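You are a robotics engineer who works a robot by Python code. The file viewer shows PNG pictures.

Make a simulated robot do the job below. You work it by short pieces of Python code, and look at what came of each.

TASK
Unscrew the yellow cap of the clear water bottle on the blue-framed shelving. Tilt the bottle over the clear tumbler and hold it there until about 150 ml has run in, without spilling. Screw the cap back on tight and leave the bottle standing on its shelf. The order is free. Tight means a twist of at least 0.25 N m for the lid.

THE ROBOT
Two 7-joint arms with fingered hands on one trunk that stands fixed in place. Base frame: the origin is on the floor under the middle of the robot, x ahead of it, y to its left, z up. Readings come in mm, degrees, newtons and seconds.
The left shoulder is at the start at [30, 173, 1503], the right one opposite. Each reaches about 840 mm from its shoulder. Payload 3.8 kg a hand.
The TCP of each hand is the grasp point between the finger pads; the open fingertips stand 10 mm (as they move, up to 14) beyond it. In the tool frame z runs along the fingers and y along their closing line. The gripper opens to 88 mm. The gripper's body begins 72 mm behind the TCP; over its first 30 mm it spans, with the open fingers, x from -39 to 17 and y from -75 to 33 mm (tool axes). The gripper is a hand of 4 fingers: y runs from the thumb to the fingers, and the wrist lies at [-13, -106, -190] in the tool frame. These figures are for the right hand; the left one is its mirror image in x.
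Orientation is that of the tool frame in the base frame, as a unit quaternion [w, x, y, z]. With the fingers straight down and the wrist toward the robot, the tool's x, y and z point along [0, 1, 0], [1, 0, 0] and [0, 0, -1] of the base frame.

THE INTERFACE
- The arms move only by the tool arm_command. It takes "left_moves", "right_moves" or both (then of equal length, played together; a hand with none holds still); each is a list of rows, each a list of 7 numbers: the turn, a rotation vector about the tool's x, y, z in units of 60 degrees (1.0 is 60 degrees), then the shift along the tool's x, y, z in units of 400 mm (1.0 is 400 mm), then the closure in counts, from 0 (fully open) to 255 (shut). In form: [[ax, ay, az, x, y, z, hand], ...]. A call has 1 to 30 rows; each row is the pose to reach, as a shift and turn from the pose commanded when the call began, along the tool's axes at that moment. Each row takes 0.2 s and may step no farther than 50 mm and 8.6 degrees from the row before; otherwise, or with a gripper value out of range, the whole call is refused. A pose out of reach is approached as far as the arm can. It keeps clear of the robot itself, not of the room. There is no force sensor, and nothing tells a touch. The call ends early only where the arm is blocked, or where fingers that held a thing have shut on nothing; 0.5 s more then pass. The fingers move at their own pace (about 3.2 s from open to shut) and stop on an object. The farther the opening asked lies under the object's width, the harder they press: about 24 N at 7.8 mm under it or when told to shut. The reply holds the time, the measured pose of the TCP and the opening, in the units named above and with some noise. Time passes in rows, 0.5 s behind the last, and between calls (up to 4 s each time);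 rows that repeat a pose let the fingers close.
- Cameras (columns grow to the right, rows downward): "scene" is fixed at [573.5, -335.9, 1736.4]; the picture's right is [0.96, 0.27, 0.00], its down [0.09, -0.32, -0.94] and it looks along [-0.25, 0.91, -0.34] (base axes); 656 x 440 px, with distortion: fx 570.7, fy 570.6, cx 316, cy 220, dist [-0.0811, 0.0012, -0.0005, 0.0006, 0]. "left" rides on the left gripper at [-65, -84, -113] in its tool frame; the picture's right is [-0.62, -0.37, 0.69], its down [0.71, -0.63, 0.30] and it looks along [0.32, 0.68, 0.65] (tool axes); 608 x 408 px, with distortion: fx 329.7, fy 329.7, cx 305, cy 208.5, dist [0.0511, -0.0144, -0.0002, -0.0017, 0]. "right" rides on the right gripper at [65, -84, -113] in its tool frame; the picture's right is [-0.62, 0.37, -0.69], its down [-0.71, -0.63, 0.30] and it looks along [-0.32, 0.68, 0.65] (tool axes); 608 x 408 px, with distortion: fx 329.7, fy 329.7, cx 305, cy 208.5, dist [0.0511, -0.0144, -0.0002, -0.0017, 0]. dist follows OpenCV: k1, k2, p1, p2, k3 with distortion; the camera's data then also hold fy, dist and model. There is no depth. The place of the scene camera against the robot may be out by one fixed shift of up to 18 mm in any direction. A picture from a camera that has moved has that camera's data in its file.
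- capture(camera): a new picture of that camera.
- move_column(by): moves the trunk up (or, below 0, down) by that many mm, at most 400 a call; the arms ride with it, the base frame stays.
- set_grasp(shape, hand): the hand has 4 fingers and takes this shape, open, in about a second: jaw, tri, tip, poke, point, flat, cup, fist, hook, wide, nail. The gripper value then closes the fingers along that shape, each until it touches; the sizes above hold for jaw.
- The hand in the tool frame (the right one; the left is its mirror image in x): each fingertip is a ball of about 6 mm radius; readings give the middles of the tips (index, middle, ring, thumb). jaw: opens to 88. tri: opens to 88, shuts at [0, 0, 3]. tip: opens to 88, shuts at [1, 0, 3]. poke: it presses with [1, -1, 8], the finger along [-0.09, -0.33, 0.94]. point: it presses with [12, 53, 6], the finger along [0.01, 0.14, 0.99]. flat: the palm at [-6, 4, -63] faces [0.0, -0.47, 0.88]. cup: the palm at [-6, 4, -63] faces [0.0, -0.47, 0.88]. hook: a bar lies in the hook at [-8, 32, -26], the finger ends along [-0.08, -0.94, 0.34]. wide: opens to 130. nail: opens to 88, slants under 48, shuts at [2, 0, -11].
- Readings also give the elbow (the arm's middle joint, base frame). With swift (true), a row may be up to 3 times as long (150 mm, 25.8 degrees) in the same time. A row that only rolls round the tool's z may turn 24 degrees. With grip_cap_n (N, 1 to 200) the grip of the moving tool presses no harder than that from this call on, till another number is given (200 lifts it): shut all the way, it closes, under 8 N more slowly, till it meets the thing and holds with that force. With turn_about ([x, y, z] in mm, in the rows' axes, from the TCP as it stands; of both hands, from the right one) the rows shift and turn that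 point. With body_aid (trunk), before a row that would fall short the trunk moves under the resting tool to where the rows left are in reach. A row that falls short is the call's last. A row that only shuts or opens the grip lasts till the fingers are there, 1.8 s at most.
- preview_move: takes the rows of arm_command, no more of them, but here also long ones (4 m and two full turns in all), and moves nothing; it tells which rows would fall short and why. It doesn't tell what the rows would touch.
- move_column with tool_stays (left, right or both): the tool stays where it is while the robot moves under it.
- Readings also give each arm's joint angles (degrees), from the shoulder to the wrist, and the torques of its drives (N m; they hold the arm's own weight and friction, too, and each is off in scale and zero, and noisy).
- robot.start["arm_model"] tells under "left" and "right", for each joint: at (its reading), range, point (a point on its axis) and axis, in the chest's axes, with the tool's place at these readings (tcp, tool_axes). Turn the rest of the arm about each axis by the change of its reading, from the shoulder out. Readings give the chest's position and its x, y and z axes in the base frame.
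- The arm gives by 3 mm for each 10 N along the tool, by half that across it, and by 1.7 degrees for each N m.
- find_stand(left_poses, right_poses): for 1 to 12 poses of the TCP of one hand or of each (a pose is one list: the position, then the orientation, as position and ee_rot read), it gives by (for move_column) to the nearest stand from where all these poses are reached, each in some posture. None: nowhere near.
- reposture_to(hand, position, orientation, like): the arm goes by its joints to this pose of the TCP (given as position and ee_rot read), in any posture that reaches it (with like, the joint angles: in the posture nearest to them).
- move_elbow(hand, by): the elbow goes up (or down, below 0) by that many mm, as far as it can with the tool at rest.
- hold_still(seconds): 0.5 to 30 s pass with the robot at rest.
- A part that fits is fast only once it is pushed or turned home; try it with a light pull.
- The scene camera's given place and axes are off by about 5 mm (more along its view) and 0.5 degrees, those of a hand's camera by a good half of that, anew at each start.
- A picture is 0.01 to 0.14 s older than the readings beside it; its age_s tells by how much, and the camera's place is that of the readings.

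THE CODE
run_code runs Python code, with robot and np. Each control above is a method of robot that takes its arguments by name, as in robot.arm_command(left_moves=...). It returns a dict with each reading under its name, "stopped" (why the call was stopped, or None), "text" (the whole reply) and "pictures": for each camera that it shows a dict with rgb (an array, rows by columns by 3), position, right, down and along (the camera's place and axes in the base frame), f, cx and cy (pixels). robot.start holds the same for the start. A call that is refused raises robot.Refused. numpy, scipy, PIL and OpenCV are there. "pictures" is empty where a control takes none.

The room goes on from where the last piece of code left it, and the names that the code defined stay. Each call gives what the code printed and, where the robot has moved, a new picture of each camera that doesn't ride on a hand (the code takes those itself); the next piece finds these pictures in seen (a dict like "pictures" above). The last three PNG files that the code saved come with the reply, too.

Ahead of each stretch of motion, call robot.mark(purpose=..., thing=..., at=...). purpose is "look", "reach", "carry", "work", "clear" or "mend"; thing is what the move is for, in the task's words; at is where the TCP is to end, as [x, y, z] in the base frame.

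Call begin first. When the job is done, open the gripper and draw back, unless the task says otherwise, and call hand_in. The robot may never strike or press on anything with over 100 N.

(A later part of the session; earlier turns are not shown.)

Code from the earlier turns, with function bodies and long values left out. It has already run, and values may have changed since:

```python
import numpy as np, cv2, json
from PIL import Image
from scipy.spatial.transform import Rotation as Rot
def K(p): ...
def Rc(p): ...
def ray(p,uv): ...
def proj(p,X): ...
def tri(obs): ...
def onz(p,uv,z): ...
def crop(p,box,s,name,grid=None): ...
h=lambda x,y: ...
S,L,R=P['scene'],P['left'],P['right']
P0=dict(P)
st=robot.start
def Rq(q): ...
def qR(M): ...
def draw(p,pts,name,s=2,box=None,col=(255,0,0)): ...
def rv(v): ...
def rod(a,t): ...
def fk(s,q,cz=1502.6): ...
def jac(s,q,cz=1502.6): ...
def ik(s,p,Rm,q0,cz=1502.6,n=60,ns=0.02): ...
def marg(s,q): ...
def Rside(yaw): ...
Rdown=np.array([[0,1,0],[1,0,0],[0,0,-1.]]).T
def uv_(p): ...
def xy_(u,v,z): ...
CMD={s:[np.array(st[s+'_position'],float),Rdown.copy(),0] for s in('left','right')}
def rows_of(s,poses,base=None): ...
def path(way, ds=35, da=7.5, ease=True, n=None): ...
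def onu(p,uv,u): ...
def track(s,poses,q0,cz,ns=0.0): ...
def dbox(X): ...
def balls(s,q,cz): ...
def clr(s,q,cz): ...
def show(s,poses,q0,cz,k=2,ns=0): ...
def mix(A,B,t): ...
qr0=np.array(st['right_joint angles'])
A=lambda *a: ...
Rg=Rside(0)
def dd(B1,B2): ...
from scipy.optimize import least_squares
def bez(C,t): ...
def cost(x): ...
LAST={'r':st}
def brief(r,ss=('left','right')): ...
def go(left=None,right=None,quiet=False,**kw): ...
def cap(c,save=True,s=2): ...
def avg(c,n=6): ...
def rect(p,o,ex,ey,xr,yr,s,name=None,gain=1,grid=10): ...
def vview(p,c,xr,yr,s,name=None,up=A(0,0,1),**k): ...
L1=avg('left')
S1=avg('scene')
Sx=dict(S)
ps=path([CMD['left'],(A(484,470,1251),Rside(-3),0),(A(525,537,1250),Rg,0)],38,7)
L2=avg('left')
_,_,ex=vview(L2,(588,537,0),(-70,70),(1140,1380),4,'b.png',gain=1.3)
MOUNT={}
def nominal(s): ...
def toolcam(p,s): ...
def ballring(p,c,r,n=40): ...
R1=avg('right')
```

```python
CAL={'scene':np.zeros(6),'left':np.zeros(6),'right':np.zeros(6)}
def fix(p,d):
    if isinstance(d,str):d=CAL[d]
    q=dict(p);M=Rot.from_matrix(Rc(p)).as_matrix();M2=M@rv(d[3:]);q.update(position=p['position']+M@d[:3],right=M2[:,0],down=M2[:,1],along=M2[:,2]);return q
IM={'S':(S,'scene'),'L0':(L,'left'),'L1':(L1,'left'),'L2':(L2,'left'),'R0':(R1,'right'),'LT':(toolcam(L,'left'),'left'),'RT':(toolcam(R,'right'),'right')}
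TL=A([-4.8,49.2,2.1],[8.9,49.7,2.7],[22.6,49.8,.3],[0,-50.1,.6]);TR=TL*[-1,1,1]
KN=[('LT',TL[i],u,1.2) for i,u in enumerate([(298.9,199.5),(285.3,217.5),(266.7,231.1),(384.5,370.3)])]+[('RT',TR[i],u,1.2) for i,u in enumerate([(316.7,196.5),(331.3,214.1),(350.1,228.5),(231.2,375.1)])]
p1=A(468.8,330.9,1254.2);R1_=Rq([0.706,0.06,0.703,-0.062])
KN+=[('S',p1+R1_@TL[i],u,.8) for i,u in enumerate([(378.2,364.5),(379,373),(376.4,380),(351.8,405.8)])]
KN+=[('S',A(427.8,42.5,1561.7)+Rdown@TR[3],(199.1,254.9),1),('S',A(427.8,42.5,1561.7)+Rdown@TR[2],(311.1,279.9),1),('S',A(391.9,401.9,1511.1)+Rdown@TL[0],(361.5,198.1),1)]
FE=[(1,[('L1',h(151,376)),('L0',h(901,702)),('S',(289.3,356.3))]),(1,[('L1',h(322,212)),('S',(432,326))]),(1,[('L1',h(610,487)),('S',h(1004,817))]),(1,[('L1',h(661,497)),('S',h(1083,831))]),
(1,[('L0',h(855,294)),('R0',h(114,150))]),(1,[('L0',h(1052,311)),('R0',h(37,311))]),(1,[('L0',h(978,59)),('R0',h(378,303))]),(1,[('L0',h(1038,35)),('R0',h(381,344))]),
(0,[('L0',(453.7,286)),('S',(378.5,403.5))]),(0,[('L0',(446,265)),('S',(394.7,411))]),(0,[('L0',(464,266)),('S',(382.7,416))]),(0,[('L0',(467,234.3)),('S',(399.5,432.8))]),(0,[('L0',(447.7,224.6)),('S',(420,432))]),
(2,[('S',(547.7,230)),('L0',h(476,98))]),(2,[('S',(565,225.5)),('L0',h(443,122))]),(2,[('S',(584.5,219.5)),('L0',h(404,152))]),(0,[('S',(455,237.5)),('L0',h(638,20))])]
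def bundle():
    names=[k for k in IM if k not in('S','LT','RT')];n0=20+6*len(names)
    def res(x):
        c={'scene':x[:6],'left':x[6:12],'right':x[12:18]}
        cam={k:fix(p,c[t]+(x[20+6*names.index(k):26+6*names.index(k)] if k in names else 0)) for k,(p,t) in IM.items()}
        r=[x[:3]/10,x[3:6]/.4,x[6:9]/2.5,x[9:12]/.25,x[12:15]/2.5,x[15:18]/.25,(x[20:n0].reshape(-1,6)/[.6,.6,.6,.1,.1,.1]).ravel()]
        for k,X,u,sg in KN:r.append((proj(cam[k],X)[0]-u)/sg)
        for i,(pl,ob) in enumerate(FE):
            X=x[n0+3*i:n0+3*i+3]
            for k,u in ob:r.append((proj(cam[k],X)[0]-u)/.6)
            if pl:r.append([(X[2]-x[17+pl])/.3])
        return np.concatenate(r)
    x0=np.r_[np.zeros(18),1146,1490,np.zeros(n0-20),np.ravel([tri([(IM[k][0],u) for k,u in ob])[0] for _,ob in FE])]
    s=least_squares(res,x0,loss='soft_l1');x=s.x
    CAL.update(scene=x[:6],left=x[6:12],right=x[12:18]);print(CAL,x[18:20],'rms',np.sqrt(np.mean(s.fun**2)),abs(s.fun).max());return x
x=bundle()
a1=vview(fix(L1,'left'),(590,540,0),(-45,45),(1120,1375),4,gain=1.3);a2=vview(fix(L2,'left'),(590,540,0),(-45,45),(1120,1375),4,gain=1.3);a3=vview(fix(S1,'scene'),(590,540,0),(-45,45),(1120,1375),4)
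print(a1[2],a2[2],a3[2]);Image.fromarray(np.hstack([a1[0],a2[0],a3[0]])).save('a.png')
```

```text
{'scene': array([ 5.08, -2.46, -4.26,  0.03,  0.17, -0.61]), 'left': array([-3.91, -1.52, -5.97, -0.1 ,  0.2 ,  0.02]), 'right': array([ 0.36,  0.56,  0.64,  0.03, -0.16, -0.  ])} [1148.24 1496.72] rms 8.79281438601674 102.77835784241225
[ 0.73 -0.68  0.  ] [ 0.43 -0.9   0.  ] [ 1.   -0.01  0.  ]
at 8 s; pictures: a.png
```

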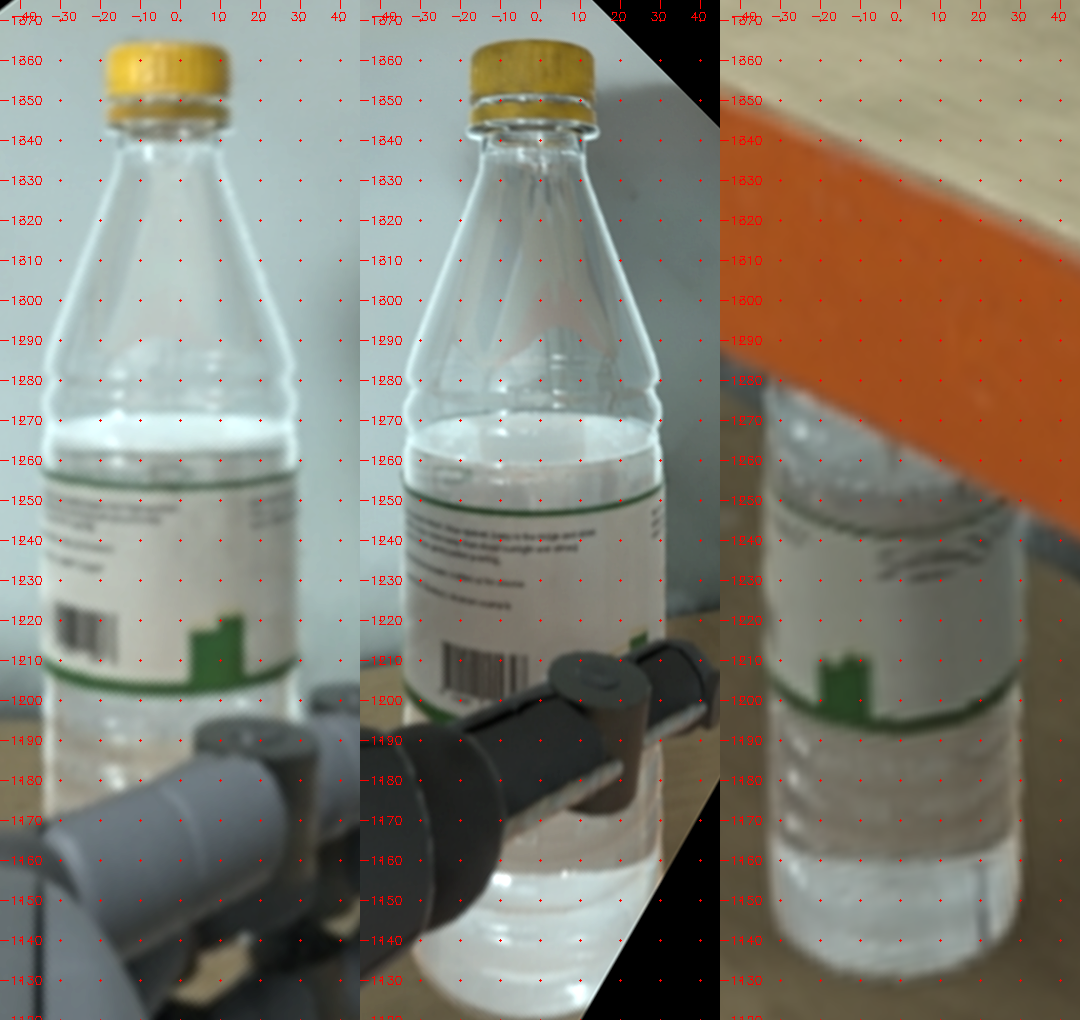

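```python
FE[0]=(1,FE[0][1][:2]);x=bundle()
a1=vview(fix(L1,'left'),(588,541,0),(-45,45),(1120,1375),4,gain=1.3);a2=vview(fix(L2,'left'),(588,541,0),(-45,45),(1120,1375),4,gain=1.3);a3=vview(fix(S1,'scene'),(588,541,0),(-45,45),(1120,1375),4)
Image.fromarray(np.hstack([a1[0],a2[0],a3[0]])).save('a.png')
```

```text
{'scene': array([ 4.91, -1.69, -4.72,  0.12,  0.21, -0.48]), 'left': array([-3.88, -1.25, -5.52, -0.06,  0.19,  0.01]), 'right': array([ 0.3 ,  0.54,  0.66,  0.02, -0.13, -0.01])} [1147.6  1496.27] rms 0.4767712671911633 2.208594688124785
at 8 s; pictures: a.png
```

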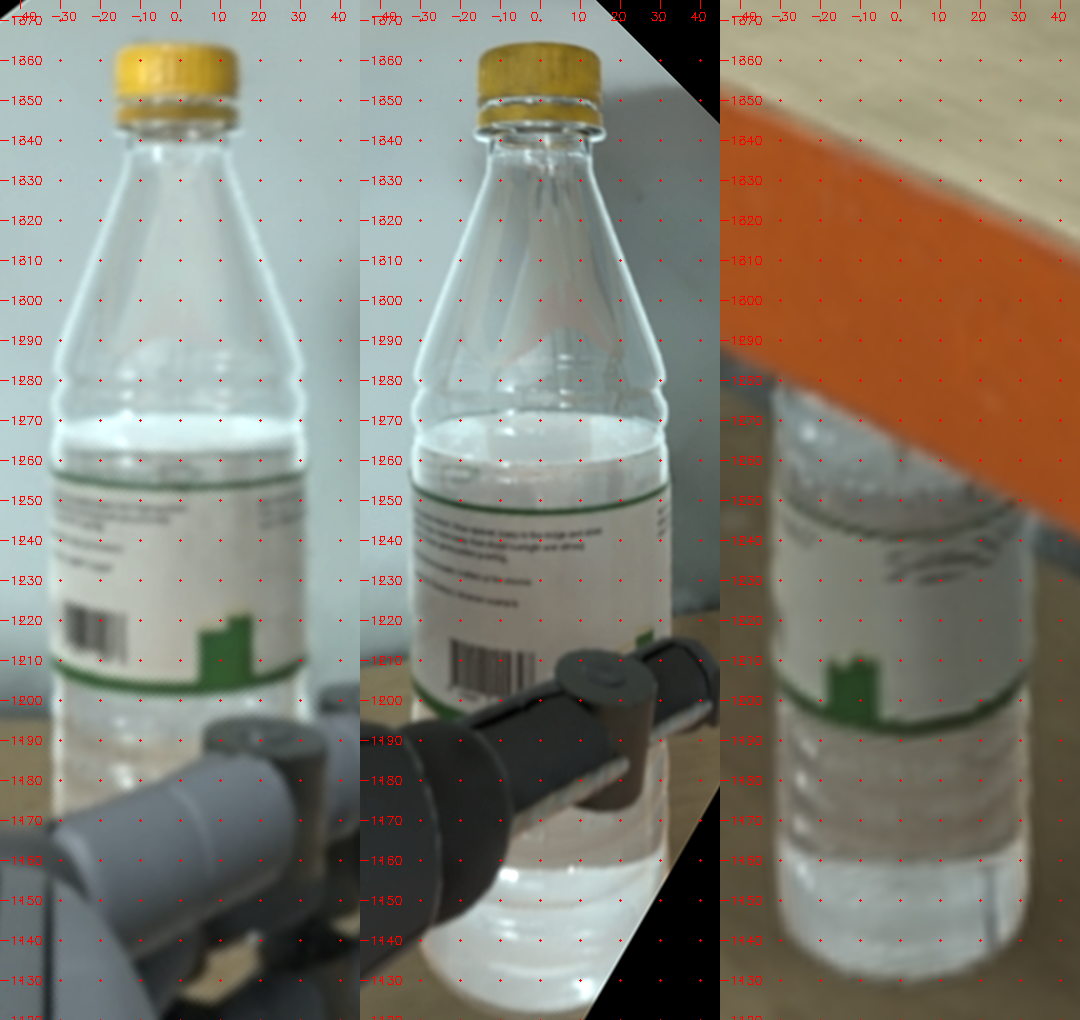

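```python
pg=A(598,540.6,1250.5)
ps=path([CMD['left'],(pg,Rg,0)],24,7)+[(pg,Rg,255)]
r=go(left=ps);print(r['left_fingertips'])
L3=avg('left');cap('left')
vview(fix(L3,'left'),(588,541,0),(-60,60),(1120,1375),4,'a.png',gain=1.3);
```

```text
stopped None clock 11.0 chest [0.0, 0.0, 1501.6]
left [597.7, 541.3, 1250.3] err [-0.3  0.7 -0.2] [-0.1 -0.2 -0.1] w 49.3 q [75.6, 92.1, 63.0, 76.7, -39.1, -52.1, 32.4] elb [140.1, 449.3, 1373.1] tq [-2.95, -13.3, 4.98, 0.98, -0.55, -0.44, -0.03]
[[-5.1, 34.4, 3.2], [9.9, 33.9, 2.1], [22.2, 35.4, -0.4], [-1.0, -29.9, 2.9]]
at 11 s; pictures: scene, left.png, a.png
```

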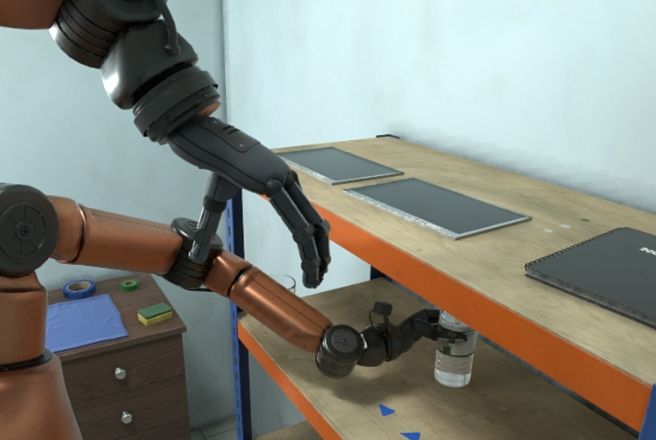

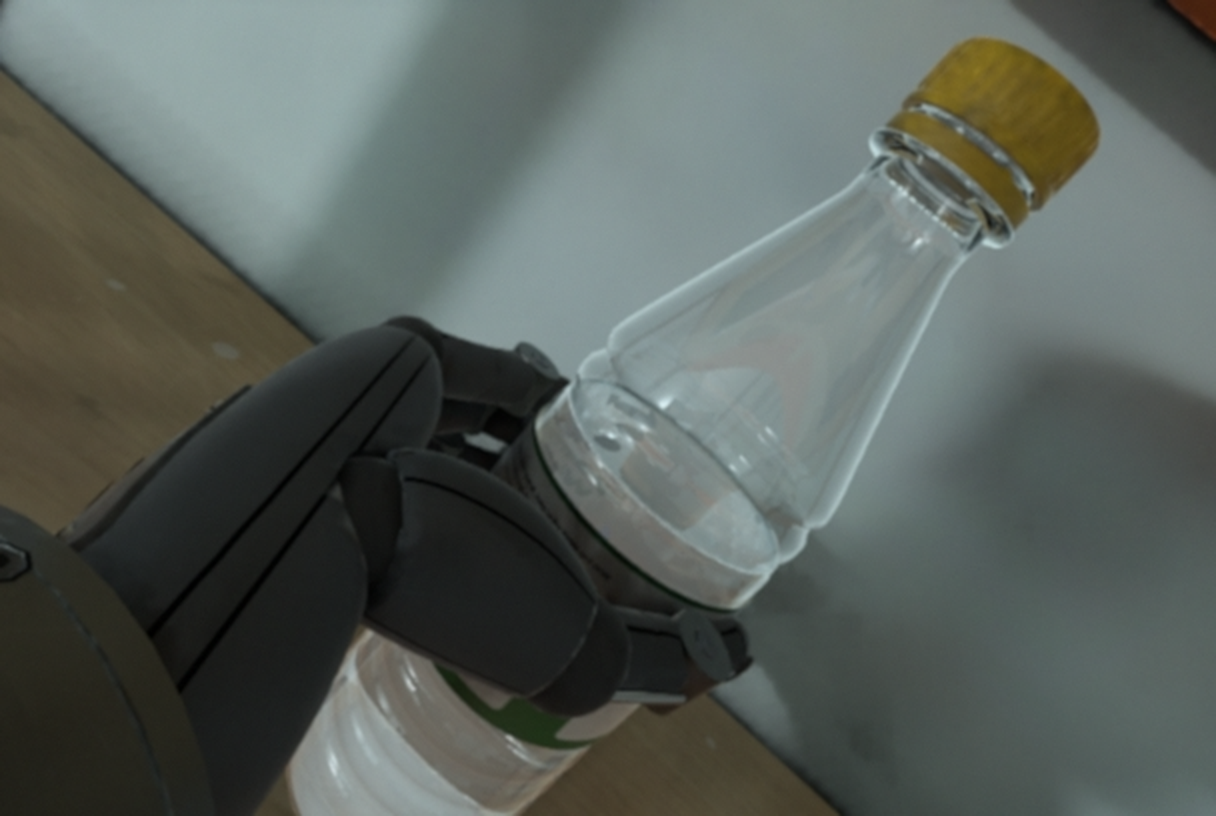

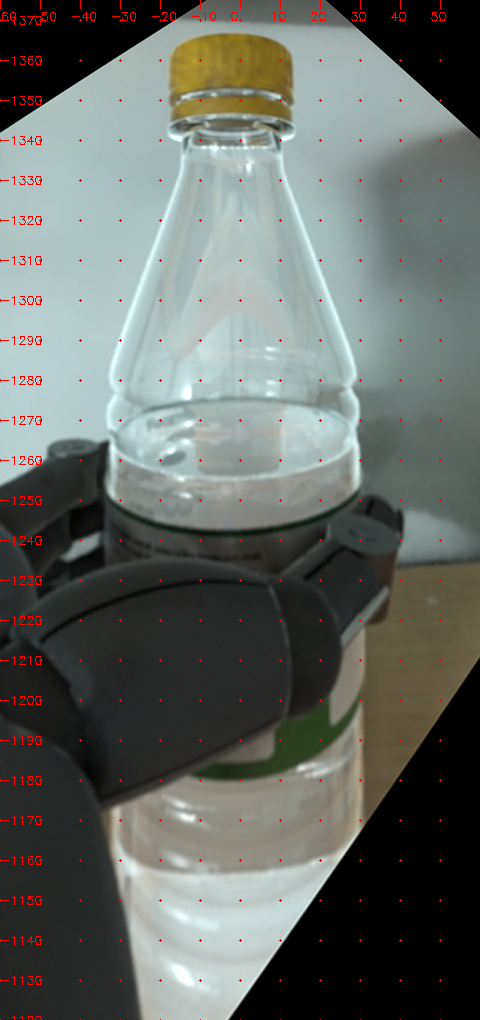

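```python
qg=np.array(LAST['r']['left_joint angles']);PG=(np.array(LAST['r']['left_position']),Rg.copy())
for c,yw in [(A(460,60,1390),-25),(A(470,110,1400),-20),(A(440,30,1400),-35)]:
    Rl=Rside(yw);pl=c+Rl[:,2]*13-A(0,0,108)
    ps=path([CMD['left'],(A(594,530,1278),Rg,255),(A(540,330,1285),mix(Rg,Rl,.4),255),(pl,Rl,255)],35,6)
    print('==',c,proj(fix(S,'scene'),c));ql=show('left',ps,qg,1502.6,4);print(robot.preview_move(left_moves=rows_of('left',ps))['text'][:200])
    BL=balls('left',ql,1502.6)
    p0=path([CMD['right'],(c,rv([0,0,-80])@Rdown,0)]);q=track('right',p0,qr0,1502.6)[-1][0]
    an=np.arange(-80,201,10);T=track('right',[(c,rv([0,0,a])@Rdown,0) for a in an],q,1502.6)
    for a,(q,e) in list(zip(an,T))[::2]:print(a,q.round(),round(e),fk('right',q)[2][3].round(),clr('right',q,1502.6),dd(balls('right',q,1502.6),BL))
```

```text
== [ 460.   60. 1390.] [[303.54 431.64]]
1 [ 596.  537. 1265.] [ 76.  90.  64.  80. -37. -53.  30.] 0.0 elb [ 137.  454. 1381.] (59, 12)
5 [ 563.  421. 1284.] [ 80.  90.  61. 104. -35. -66.  20.] 0.0 elb [ 114.  461. 1380.] (71, 14)
9 [ 530.  292. 1285.] [ 77.  95.  55. 119. -39. -79.  11.] 0.0 elb [ 129.  442. 1351.] (100, 16)
13 [ 498.  162. 1284.] [ 69. 104.  49. 126. -45. -89.   3.] 0.0 elb [ 167.  397. 1312.] (112, 20)
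17 [ 472.   55. 1282.] [ 58. 114.  46. 125. -49. -96.  -3.] 0.0 elb [ 202.  334. 1279.] (158, 6)
every row is in reach
left fingertips at the last pose, as now bent (base frame): [[488.0, 85.0, 1286.0], [488.0, 85.0, 1271.0], [486.0, 87.0, 1258.0], [461.0, 27.0, 1282.0]]
-80 [-51.  59. -17.  78. -32.  80. 132.] 0 [ 223.  -13. 1709.] (55, 14) 83
-60 [-53.  53. -16.  89. -42.  68. 123.] 0 [ 207.  -29. 1733.] (72, 14) 83
-40 [-53.  47. -16. 100. -52.  55. 115.] 0 [ 195.  -51. 1754.] (99, 14) 80
-20 [-51.  42. -15. 108. -63.  41. 107.] 0 [ 188.  -76. 1769.] (133, 14) 69
0 [-48.  38. -15. 114. -74.  28.  98.] 0 [ 187. -103. 1778.] (136, 17) 60
20 [-41.  35. -12. 116. -79.  15.  81.] 0 [ 195. -133. 1780.] (128, 17) 58
40 [-19.  33.   8. 114. -66.  12.  42.] 0 [ 224. -191. 1762.] (126, 17) 64
60 [  7.  41.  38. 109. -52.  22.   2.] 0 [ 264. -259. 1712.] (121, 18) 76
80 [ 18.  52.  54. 101. -46.  38. -27.] 0 [ 294. -289. 1653.] (120, 18) 82
100 [ 19.  62.  62.  91. -42.  55. -50.] 0 [ 316. -284. 1608.] (125, 18) 83
120 [ 16.  69.  65.  80. -41.  72. -69.] 0 [ 334. -257. 1581.] (135, 18) 81
140 [  9.  74.  66.  68. -41.  89. -86.] 0 [ 345. -218. 1567.] (120, 13) 78
160 [   2.   78.   66.   57.  -43.  103. -104.] 0 [ 350. -173. 1560.] (100, 13) 65
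180 [  -6.   79.   60.   49.  -45.  113. -124.] 8 [ 346. -130. 1564.] (81, 12) 59
200 [ -16.   76.   39.   44.  -37.  113. -149.] 26 [ 332.  -91. 1590.] (69, 12) 63
== [ 470.  110. 1400.] [[328.28 391.95]]
1 [ 596.  537. 1265.] [ 76.  90.  64.  80. -37. -53.  30.] 0.0 elb [ 137.  454. 1381.] (60, 12)
5 [ 562.  416. 1283.] [ 80.  91.  61. 105. -35. -68.  19.] 0.0 elb [ 117.  459. 1377.] (72, 14)
9 [ 528.  283. 1287.] [ 76.  97.  55. 120. -39. -82.  10.] 0.0 elb [ 135.  437. 1345.] (102, 16)
13 [ 493.  149. 1291.] [ 66. 106.  49. 127. -45. -94.   1.] 0.0 elb [ 177.  386. 1307.] (123, 20)
15 [ 482.  106. 1292.] [ 62. 110.  48. 127. -47. -97.  -2.] 0.0 elb [ 193.  361. 1294.] (142, 20)
every row is in reach
left fingertips at the last pose, as now bent (base frame): [[496.0, 138.0, 1296.0], [496.0, 138.0, 1281.0], [494.0, 140.0, 1268.0], [474.0, 78.0, 1292.0]]
-80 [-52.  67. -16.  62. -30.  89. 130.] 0 [ 230.   16. 1675.] (17, 14) 82
-60 [-54.  60. -15.  76. -38.  75. 120.] 0 [ 212.   -0. 1708.] (32, 14) 84
-40 [-54.  53. -14.  87. -48.  61. 111.] 0 [ 201.  -23. 1734.] (58, 14) 81
-20 [-53.  47. -12.  97. -57.  47. 102.] 0 [ 195.  -50. 1753.] (92, 14) 73
0 [-49.  43. -11. 104. -65.  33.  91.] 0 [ 196.  -79. 1765.] (93, 17) 62
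20 [-41.  39.  -6. 107. -69.  22.  74.] 0 [ 208. -113. 1767.] (85, 17) 57
40 [-23.  39.  10. 106. -61.  17.  41.] 0 [ 237. -162. 1752.] (83, 17) 62
60 [ -2.  45.  35. 102. -51.  25.   5.] 0 [ 277. -218. 1709.] (78, 18) 73
80 [  9.  55.  51.  94. -45.  39. -25.] 0 [ 308. -245. 1654.] (77, 18) 83
100 [ 10.  64.  59.  83. -41.  56. -48.] 0 [ 330. -237. 1610.] (82, 18) 82
120 [  6.  72.  63.  70. -40.  74. -68.] 0 [ 343. -206. 1583.] (92, 18) 82
140 [ -1.  77.  64.  56. -40.  91. -87.] 0 [ 348. -160. 1568.] (81, 13) 79
160 [ -10.   82.   63.   39.  -43.  108. -107.] 0 [ 341. -101. 1560.] (62, 13) 68
180 [ -22.   84.   48.   22.  -40.  113. -134.] 81 [ 321.  -41. 1560.] (44, 13) 70
200 [ -27.   83.   35.   22.  -38.  113. -155.] 120 [ 310.  -22. 1567.] (40, 13) 63
== [ 440.   30. 1400.] [[271.16 440.39]]
1 [ 596.  537. 1265.] [ 76.  90.  64.  80. -37. -53.  30.] 0.0 elb [ 137.  454. 1381.] (59, 12)
5 [ 564.  420. 1283.] [ 81.  89.  60. 104. -36. -63.  22.] 0.0 elb [ 111.  464. 1383.] (72, 14)
9 [ 529.  290. 1286.] [ 79.  93.  55. 120. -40. -73.  14.] 0.0 elb [ 119.  451. 1361.] (101, 16)
13 [ 492.  161. 1289.] [ 72. 101.  48. 128. -45. -82.   5.] 0.0 elb [ 152.  416. 1326.] (118, 20)
17 [ 455.   37. 1292.] [ 61. 111.  44. 130. -49. -89.  -4.] 0.0 elb [ 194.  352. 1287.] (158, 6)
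18 [ 451.   23. 1292.] [ 59. 113.  44. 130. -50. -89.  -5.] 0.0 elb [ 198.  342. 1283.] (158, 5)
every row is in reach
left fingertips at the last pose, as now bent (base frame): [[472.0, 50.0, 1296.0], [472.0, 50.0, 1281.0], [470.0, 52.0, 1268.0], [435.0, -3.0, 1292.0]]
-80 [-52.  52. -18.  88. -34.  77. 134.] 0 [ 208.  -35. 1736.] (92, 14) 84
-60 [-53.  47. -17.  98. -44.  65. 126.] 0 [ 192.  -53. 1756.] (108, 14) 81
-40 [-53.  41. -16. 108. -55.  53. 118.] 0 [ 180.  -76. 1773.] (135, 14) 76
-20 [-52.  36. -16. 116. -67.  41. 110.] 0 [ 172. -103. 1786.] (169, 14) 64
0 [-48.  32. -16. 121. -78.  27. 100.] 0 [ 170. -130. 1792.] (170, 17) 58
20 [-42.  29. -15. 122. -83.  14.  83.] 0 [ 174. -156. 1793.] (163, 17) 60
40 [-17.  27.   8. 121. -64.  11.  39.] 0 [ 200. -213. 1776.] (161, 17) 69
60 [ 13.  35.  41. 115. -48.  21.  -2.] 0 [ 239. -282. 1727.] (156, 18) 83
80 [ 24.  47.  57. 108. -43.  37. -29.] 0 [ 271. -315. 1669.] (155, 18) 82
100 [ 25.  57.  64.  98. -40.  54. -51.] 0 [ 297. -314. 1624.] (160, 18) 82
120 [ 22.  64.  67.  88. -39.  71. -69.] 0 [ 318. -291. 1595.] (170, 18) 79
140 [ 16.  70.  67.  78. -39.  87. -85.] 0 [ 335. -256. 1579.] (156, 13) 71
160 [   9.   73.   67.   69.  -41.  101. -101.] 0 [ 344. -217. 1571.] (136, 13) 60
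180 [   3.   76.   67.   63.  -46.  113. -117.] 0 [ 348. -181. 1567.] (115, 12) 56
200 [  -6.   71.   51.   61.  -42.  113. -141.] 12 [ 338. -148. 1601.] (101, 12) 55
at 11 s; pictures: scene
```

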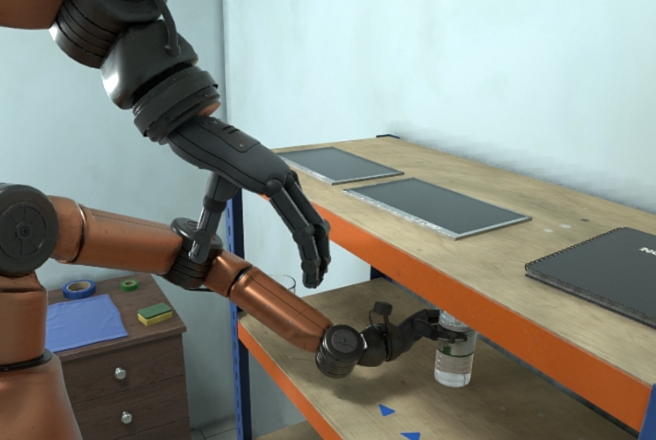

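```python
Rl=Rside(-25);c0=A(460,85,1405);pl=c0+Rl[:,2]*13-Rl[:,1]*2-A(0,0,108)
Rr=lambda a:rv([0,0,a])@Rdown
robot.mark(purpose='reach',thing='yellow cap',at=[460,85,1405])
r=robot.set_grasp(shape='tri',hand='right');print(r['right_fingertips'],r['right_width'],r['left_fingertips'],r['left_width'])
ps=[(pg+A(0,0,6),Rg,255),(pg+A(0,-1,16),Rg,255)]+path([(pg+A(0,-1,16),Rg,255),(A(590,520,1278),Rg,255),(A(540,330,1283),mix(Rg,Rl,.4),255),(A(503,190,1286),mix(Rg,Rl,.75),255),(pl,Rl,255)],32,6)
n=len(ps);pr=path([CMD['right'],(A(460,85,1460),Rr(-70),90)],n=n)
print(n,robot.preview_move(left_moves=rows_of('left',ps),right_moves=rows_of('right',pr))['text'][:200])
robot.mark(purpose='carry',thing='clear water bottle',at=[float(v) for v in pl])
r=go(left=ps,right=pr);print(r['left_fingertips'],r['right_fingertips'])
L4=avg('left');R4=avg('right');S4=avg('scene');cap('left');cap('right');
```

```text
[[6.6, 49.2, 1.7], [-6.3, 50.7, 2.9], [-20.5, -6.1, -42.9], [0.4, -50.1, 0.7]] 86.6 [[-5.3, 33.7, 3.1], [9.9, 33.9, 2.1], [22.9, 33.8, 0.4], [-1.0, -29.9, 2.9]] 49.3
19 every row is in reach
left fingertips at the last pose, as now bent (base frame): [[488.0, 107.0, 1301.0], [487.0, 108.0, 1286.0], [485.0, 110.0, 1273.0], [460.0, 50.0, 1297.0]]
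right fingertips at th
stopped None clock 16.2 chest [0.4, 0.1, 1501.8]
left [470.8, 78.7, 1295.4] err [-0.1  1.  -1.6] [-0.3  0.1  0. ] w 43.6 q [59.1, 108.6, 45.6, 129.0, -46.2, -97.3, -1.4] elb [203.3, 355.8, 1299.6] tq [-3.05, -7.36, 5.06, 4.82, -1.62, 0.08, 0.06]
right [459.3, 84.3, 1458.7] err [-0.7 -0.7 -1.3] [-0.1  0.1  0. ] w 58.7 q [-54.4, 54.3, -16.3, 73.1, -34.9, 85.6, 121.7] elb [199.3, -18.9, 1730.4] tq [-3.18, -12.63, -0.15, -5.15, -0.51, 0.2, -0.01]
[[-5.3, 30.6, 2.9], [9.9, 30.9, 4.0], [22.7, 31.7, -0.2], [-1.0, -29.9, 1.9]] [[6.9, 34.5, 4.5], [-8.0, 33.7, 3.1], [-20.6, -5.8, -46.7], [0.1, -34.9, 3.1]]
at 16 s; pictures: scene, left.png, right.png
```

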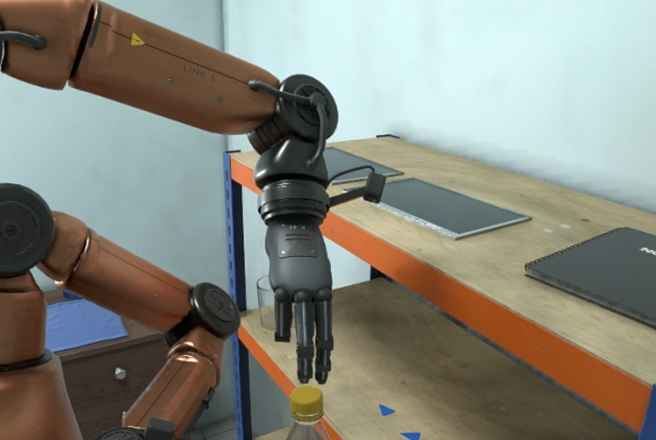

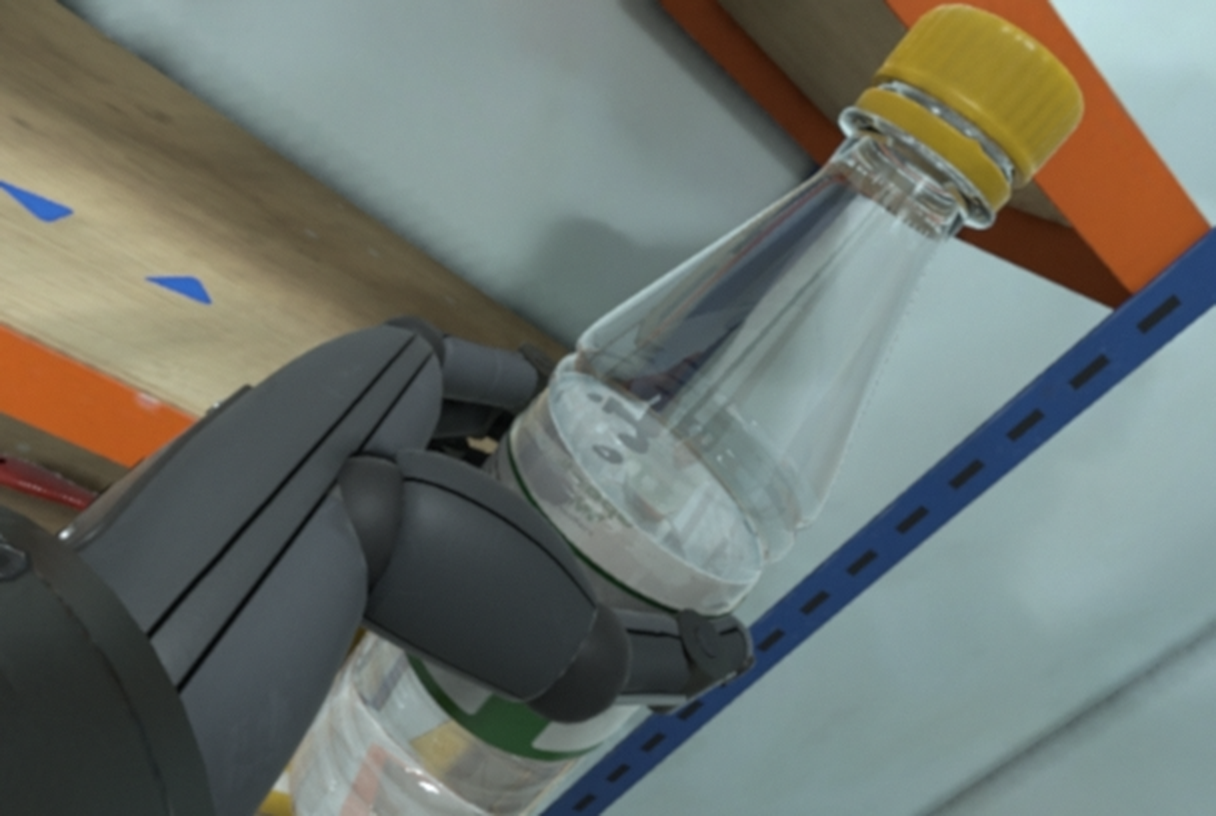

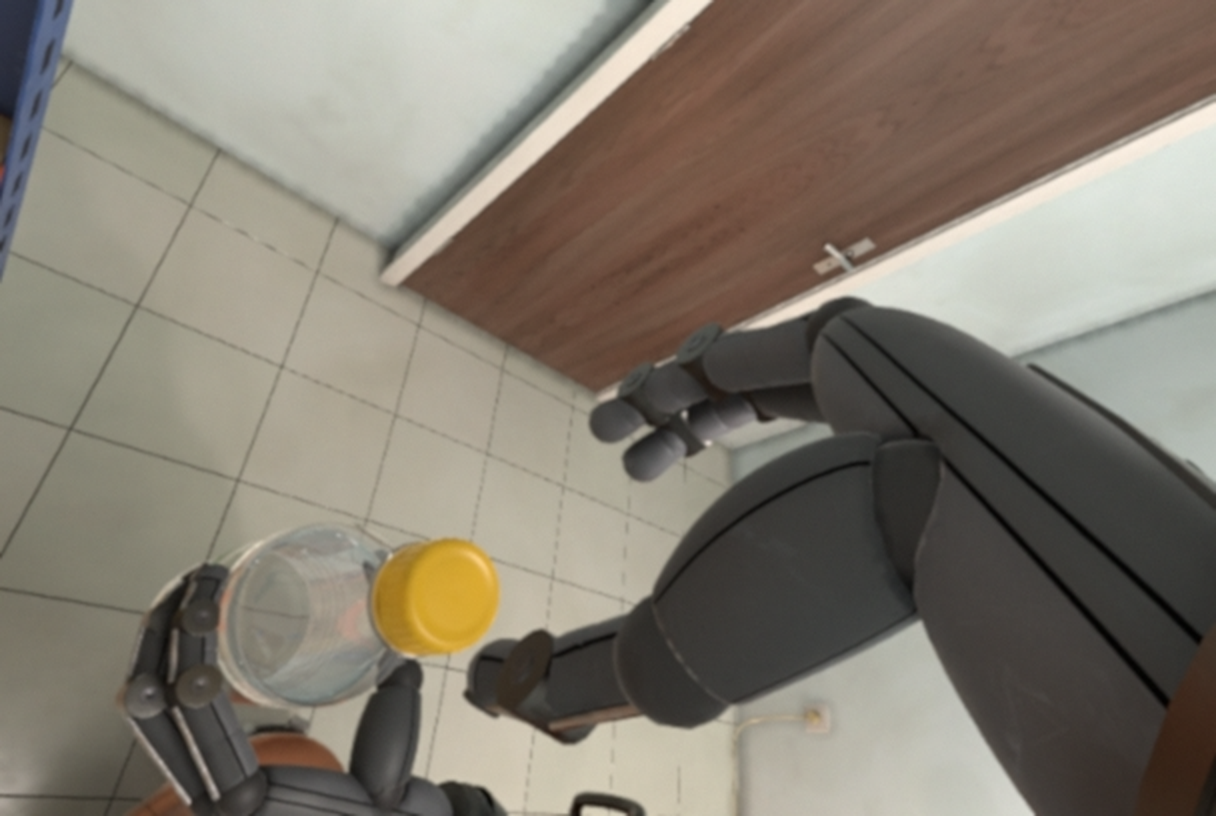

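```python
def three(Ls,Rs,Ss,c,xr=(-40,40),yr=(-110,30),s=5,name='a.png',up=A(0,0,1)):
    o=[vview(fix(p,k),c,xr,yr,s,up=up) for p,k in((Ls,'left'),(Rs,'right'),(Ss,'scene')) if p is not None]
    Image.fromarray(np.hstack([a[0] for a in o])).save(name);return [a[2] for a in o]
print(three(L4,R4,S4,(455,88,1400)))
```

```text
[array([ 0.28, -0.96,  0.  ]), array([-0.94,  0.35,  0.  ]), array([ 0.96,  0.28, -0.  ])]
at 16 s; pictures: a.png
```

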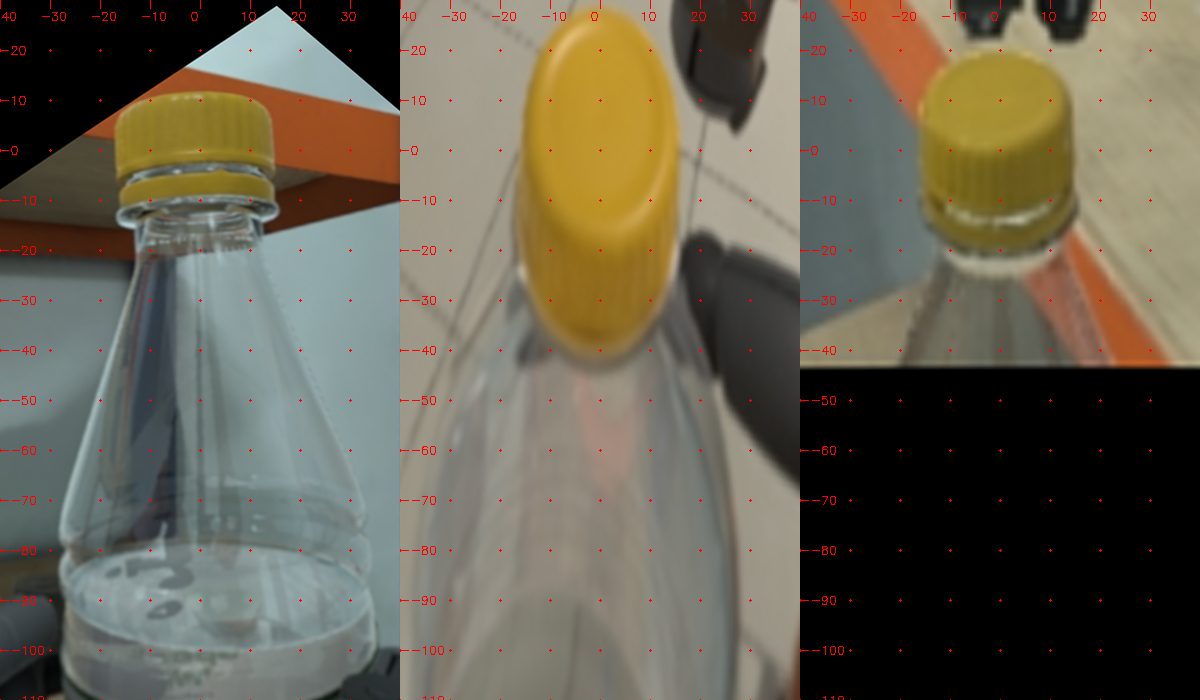

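```python
def circ(c,ax,r,n=60):
    ax=ax/np.linalg.norm(ax);a=np.cross(ax,[1,0.1,0]);a/=np.linalg.norm(a);b=np.cross(ax,a)
    return [c+r*(a*np.cos(t)+b*np.sin(t)) for t in np.linspace(0,2*np.pi,n,endpoint=False)]
PROF=[(-1.5,15.2),(-13.5,15.3),(-21.5,16),(-83,31),(-92,31.3),(-106.5,31.7)]
def bpts(top,ax,prof=PROF):return sum([circ(top+ax*h_,ax,r_) for h_,r_ in prof],[])
un=lambda v:np.array(v,float)/np.linalg.norm(v)
top=A(454.6,89,1409.6);ax=un([-.03,.0434,1])
print(three(L4,R4,S4,top,yr=(-125,25),up=ax))
draw(fix(R4,'right'),bpts(top,ax),'b.png',6,(80,245,260,375))
draw(fix(L4,'left'),bpts(top,ax),'c.png',3,(220,0,560,330))
```

```text
[array([ 0.27, -0.96,  0.05]), array([-0.91,  0.42, -0.05]), array([0.96, 0.29, 0.02])]
at 16 s; pictures: a.png, b.png, c.png
```

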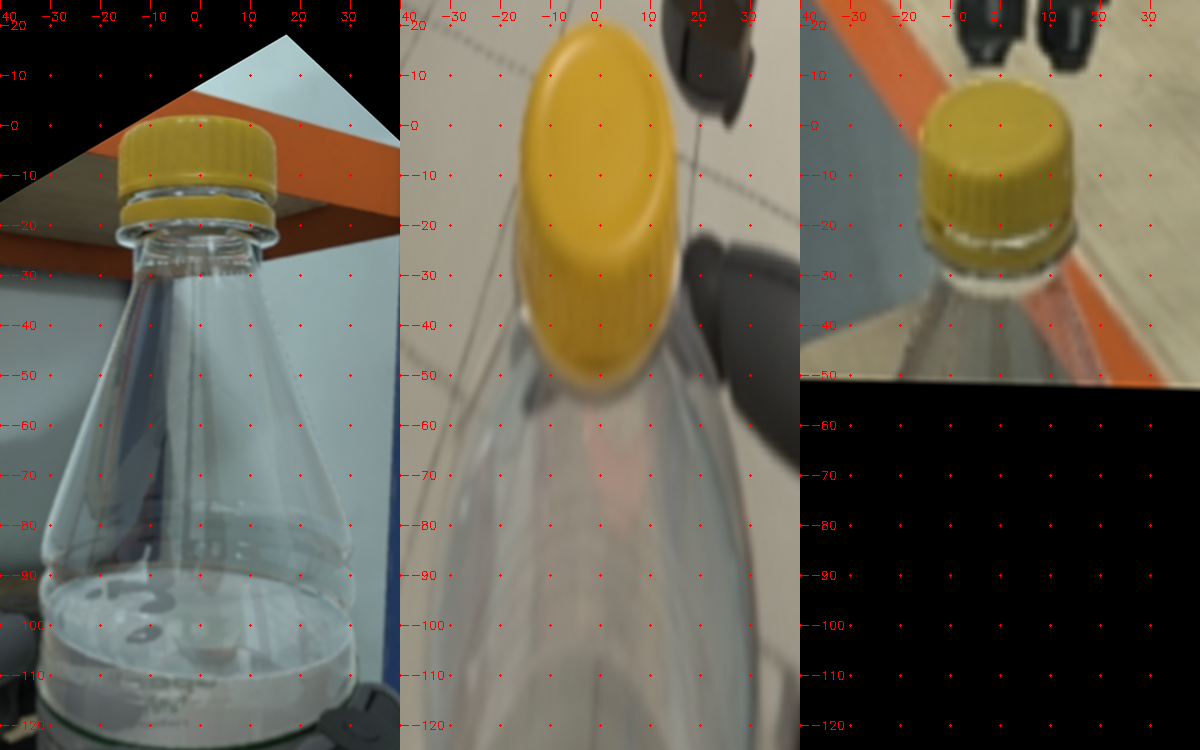

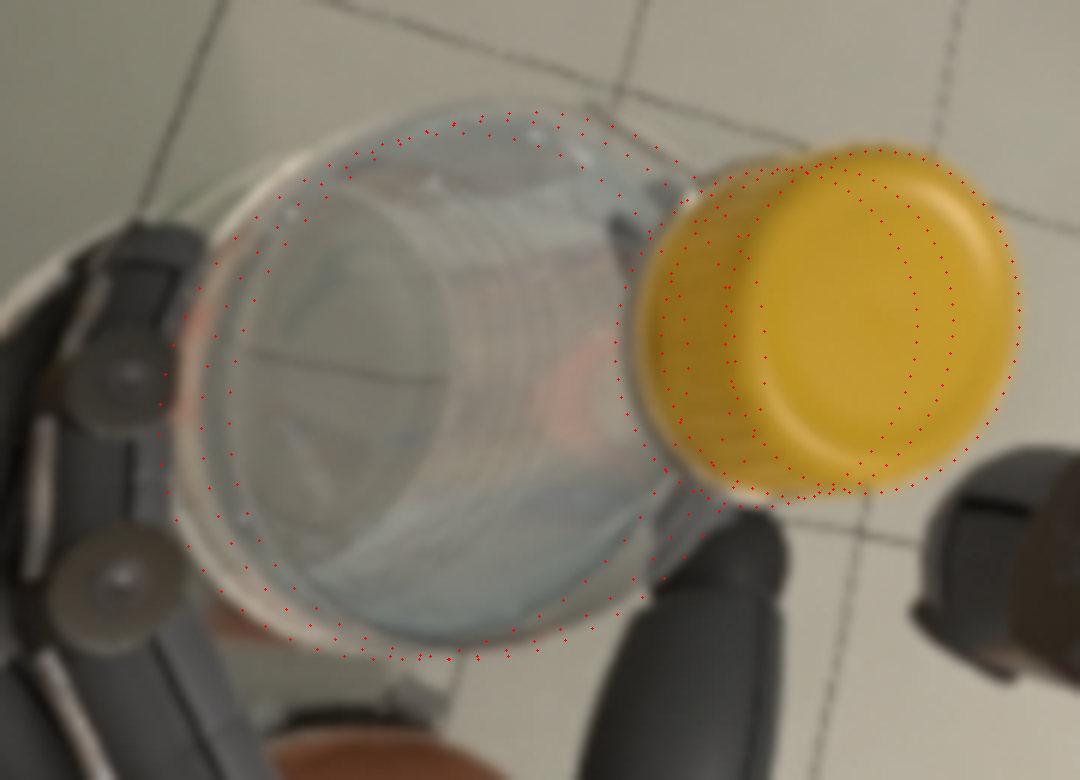

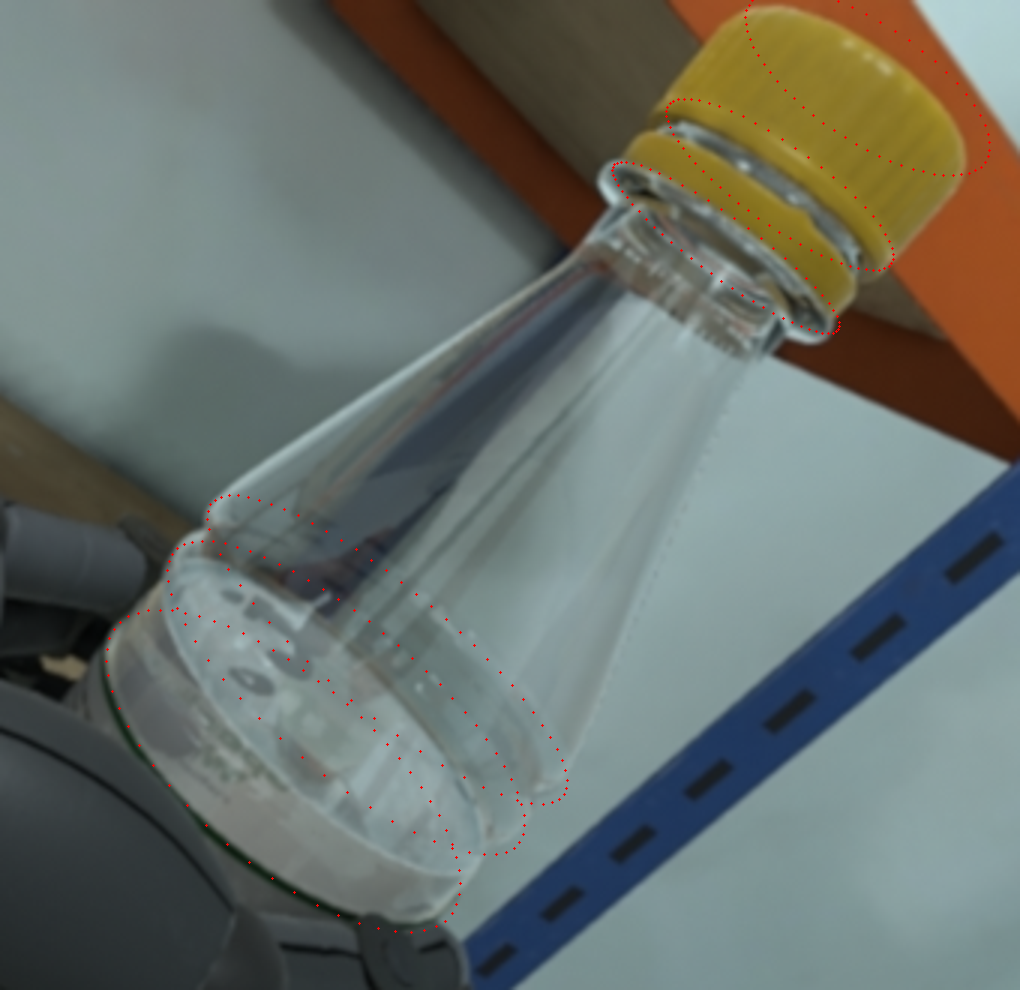

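```python
def align(a,b):
    a=un(a);b=un(b);c=np.cross(a,b);s=np.linalg.norm(c)
    return np.eye(3) if s<1e-9 else rod(c/s,np.arctan2(s,a@b))
def about(pose,Rm,c):return (c+Rm@(pose[0]-c),Rm@pose[1],pose[2])
top=A(454.5,89.2,1409);ax=un([-.043,.04,1])
l1=about(CMD['left'],align(ax,[0,0,1]),top)
pc=top+A(0.5,0.5,-4.5+1.0)
robot.mark(purpose='reach',thing='yellow cap',at=[float(v) for v in pc])
r=go(left=path([CMD['left'],l1],n=5),right=path([CMD['right'],(pc+A(0,0,20),Rr(-70),110),(pc,Rr(-70),120)],n=5))
print(r['left_fingertips'],r['right_fingertips'])
L5=avg('left');R5=avg('right');S5=avg('scene');cap('right')
print(three(L5,R5,S5,top,yr=(-125,25)))
```

```text
stopped None clock 18.1 chest [0.4, 0.1, 1501.8]
left [464.7, 83.6, 1293.5] err [-1.4  1.4 -2.5] [-0.2  0.1  0. ] w 43.6 q [59.7, 107.4, 45.4, 131.3, -44.2, -98.4, -4.4] elb [202.9, 362.8, 1304.6] tq [-3.27, -6.69, 4.74, 4.85, -1.71, -0.06, -0.02]
right [455.8, 89.7, 1405.1] err [ 0.8  0.  -0.4] [-0.1  0.1  0. ] w 46.8 q [-54.3, 57.9, -16.4, 77.7, -34.6, 79.0, 126.4] elb [207.7, -7.1, 1717.2] tq [-3.59, -13.54, -0.22, -4.74, -0.38, 0.36, 0.04]
[[-5.3, 30.6, 2.9], [9.9, 30.9, 4.0], [22.7, 31.7, -0.2], [0.0, -29.9, 2.1]] [[7.5, 30.0, 3.8], [-6.9, 28.1, 3.0], [-20.6, -5.8, -46.7], [0.1, -29.7, 3.1]]
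[array([ 0.27, -0.96,  0.  ]), array([-0.95,  0.3 ,  0.  ]), array([ 0.96,  0.28, -0.  ])]
at 18 s; pictures: scene, right.png, a.png
```

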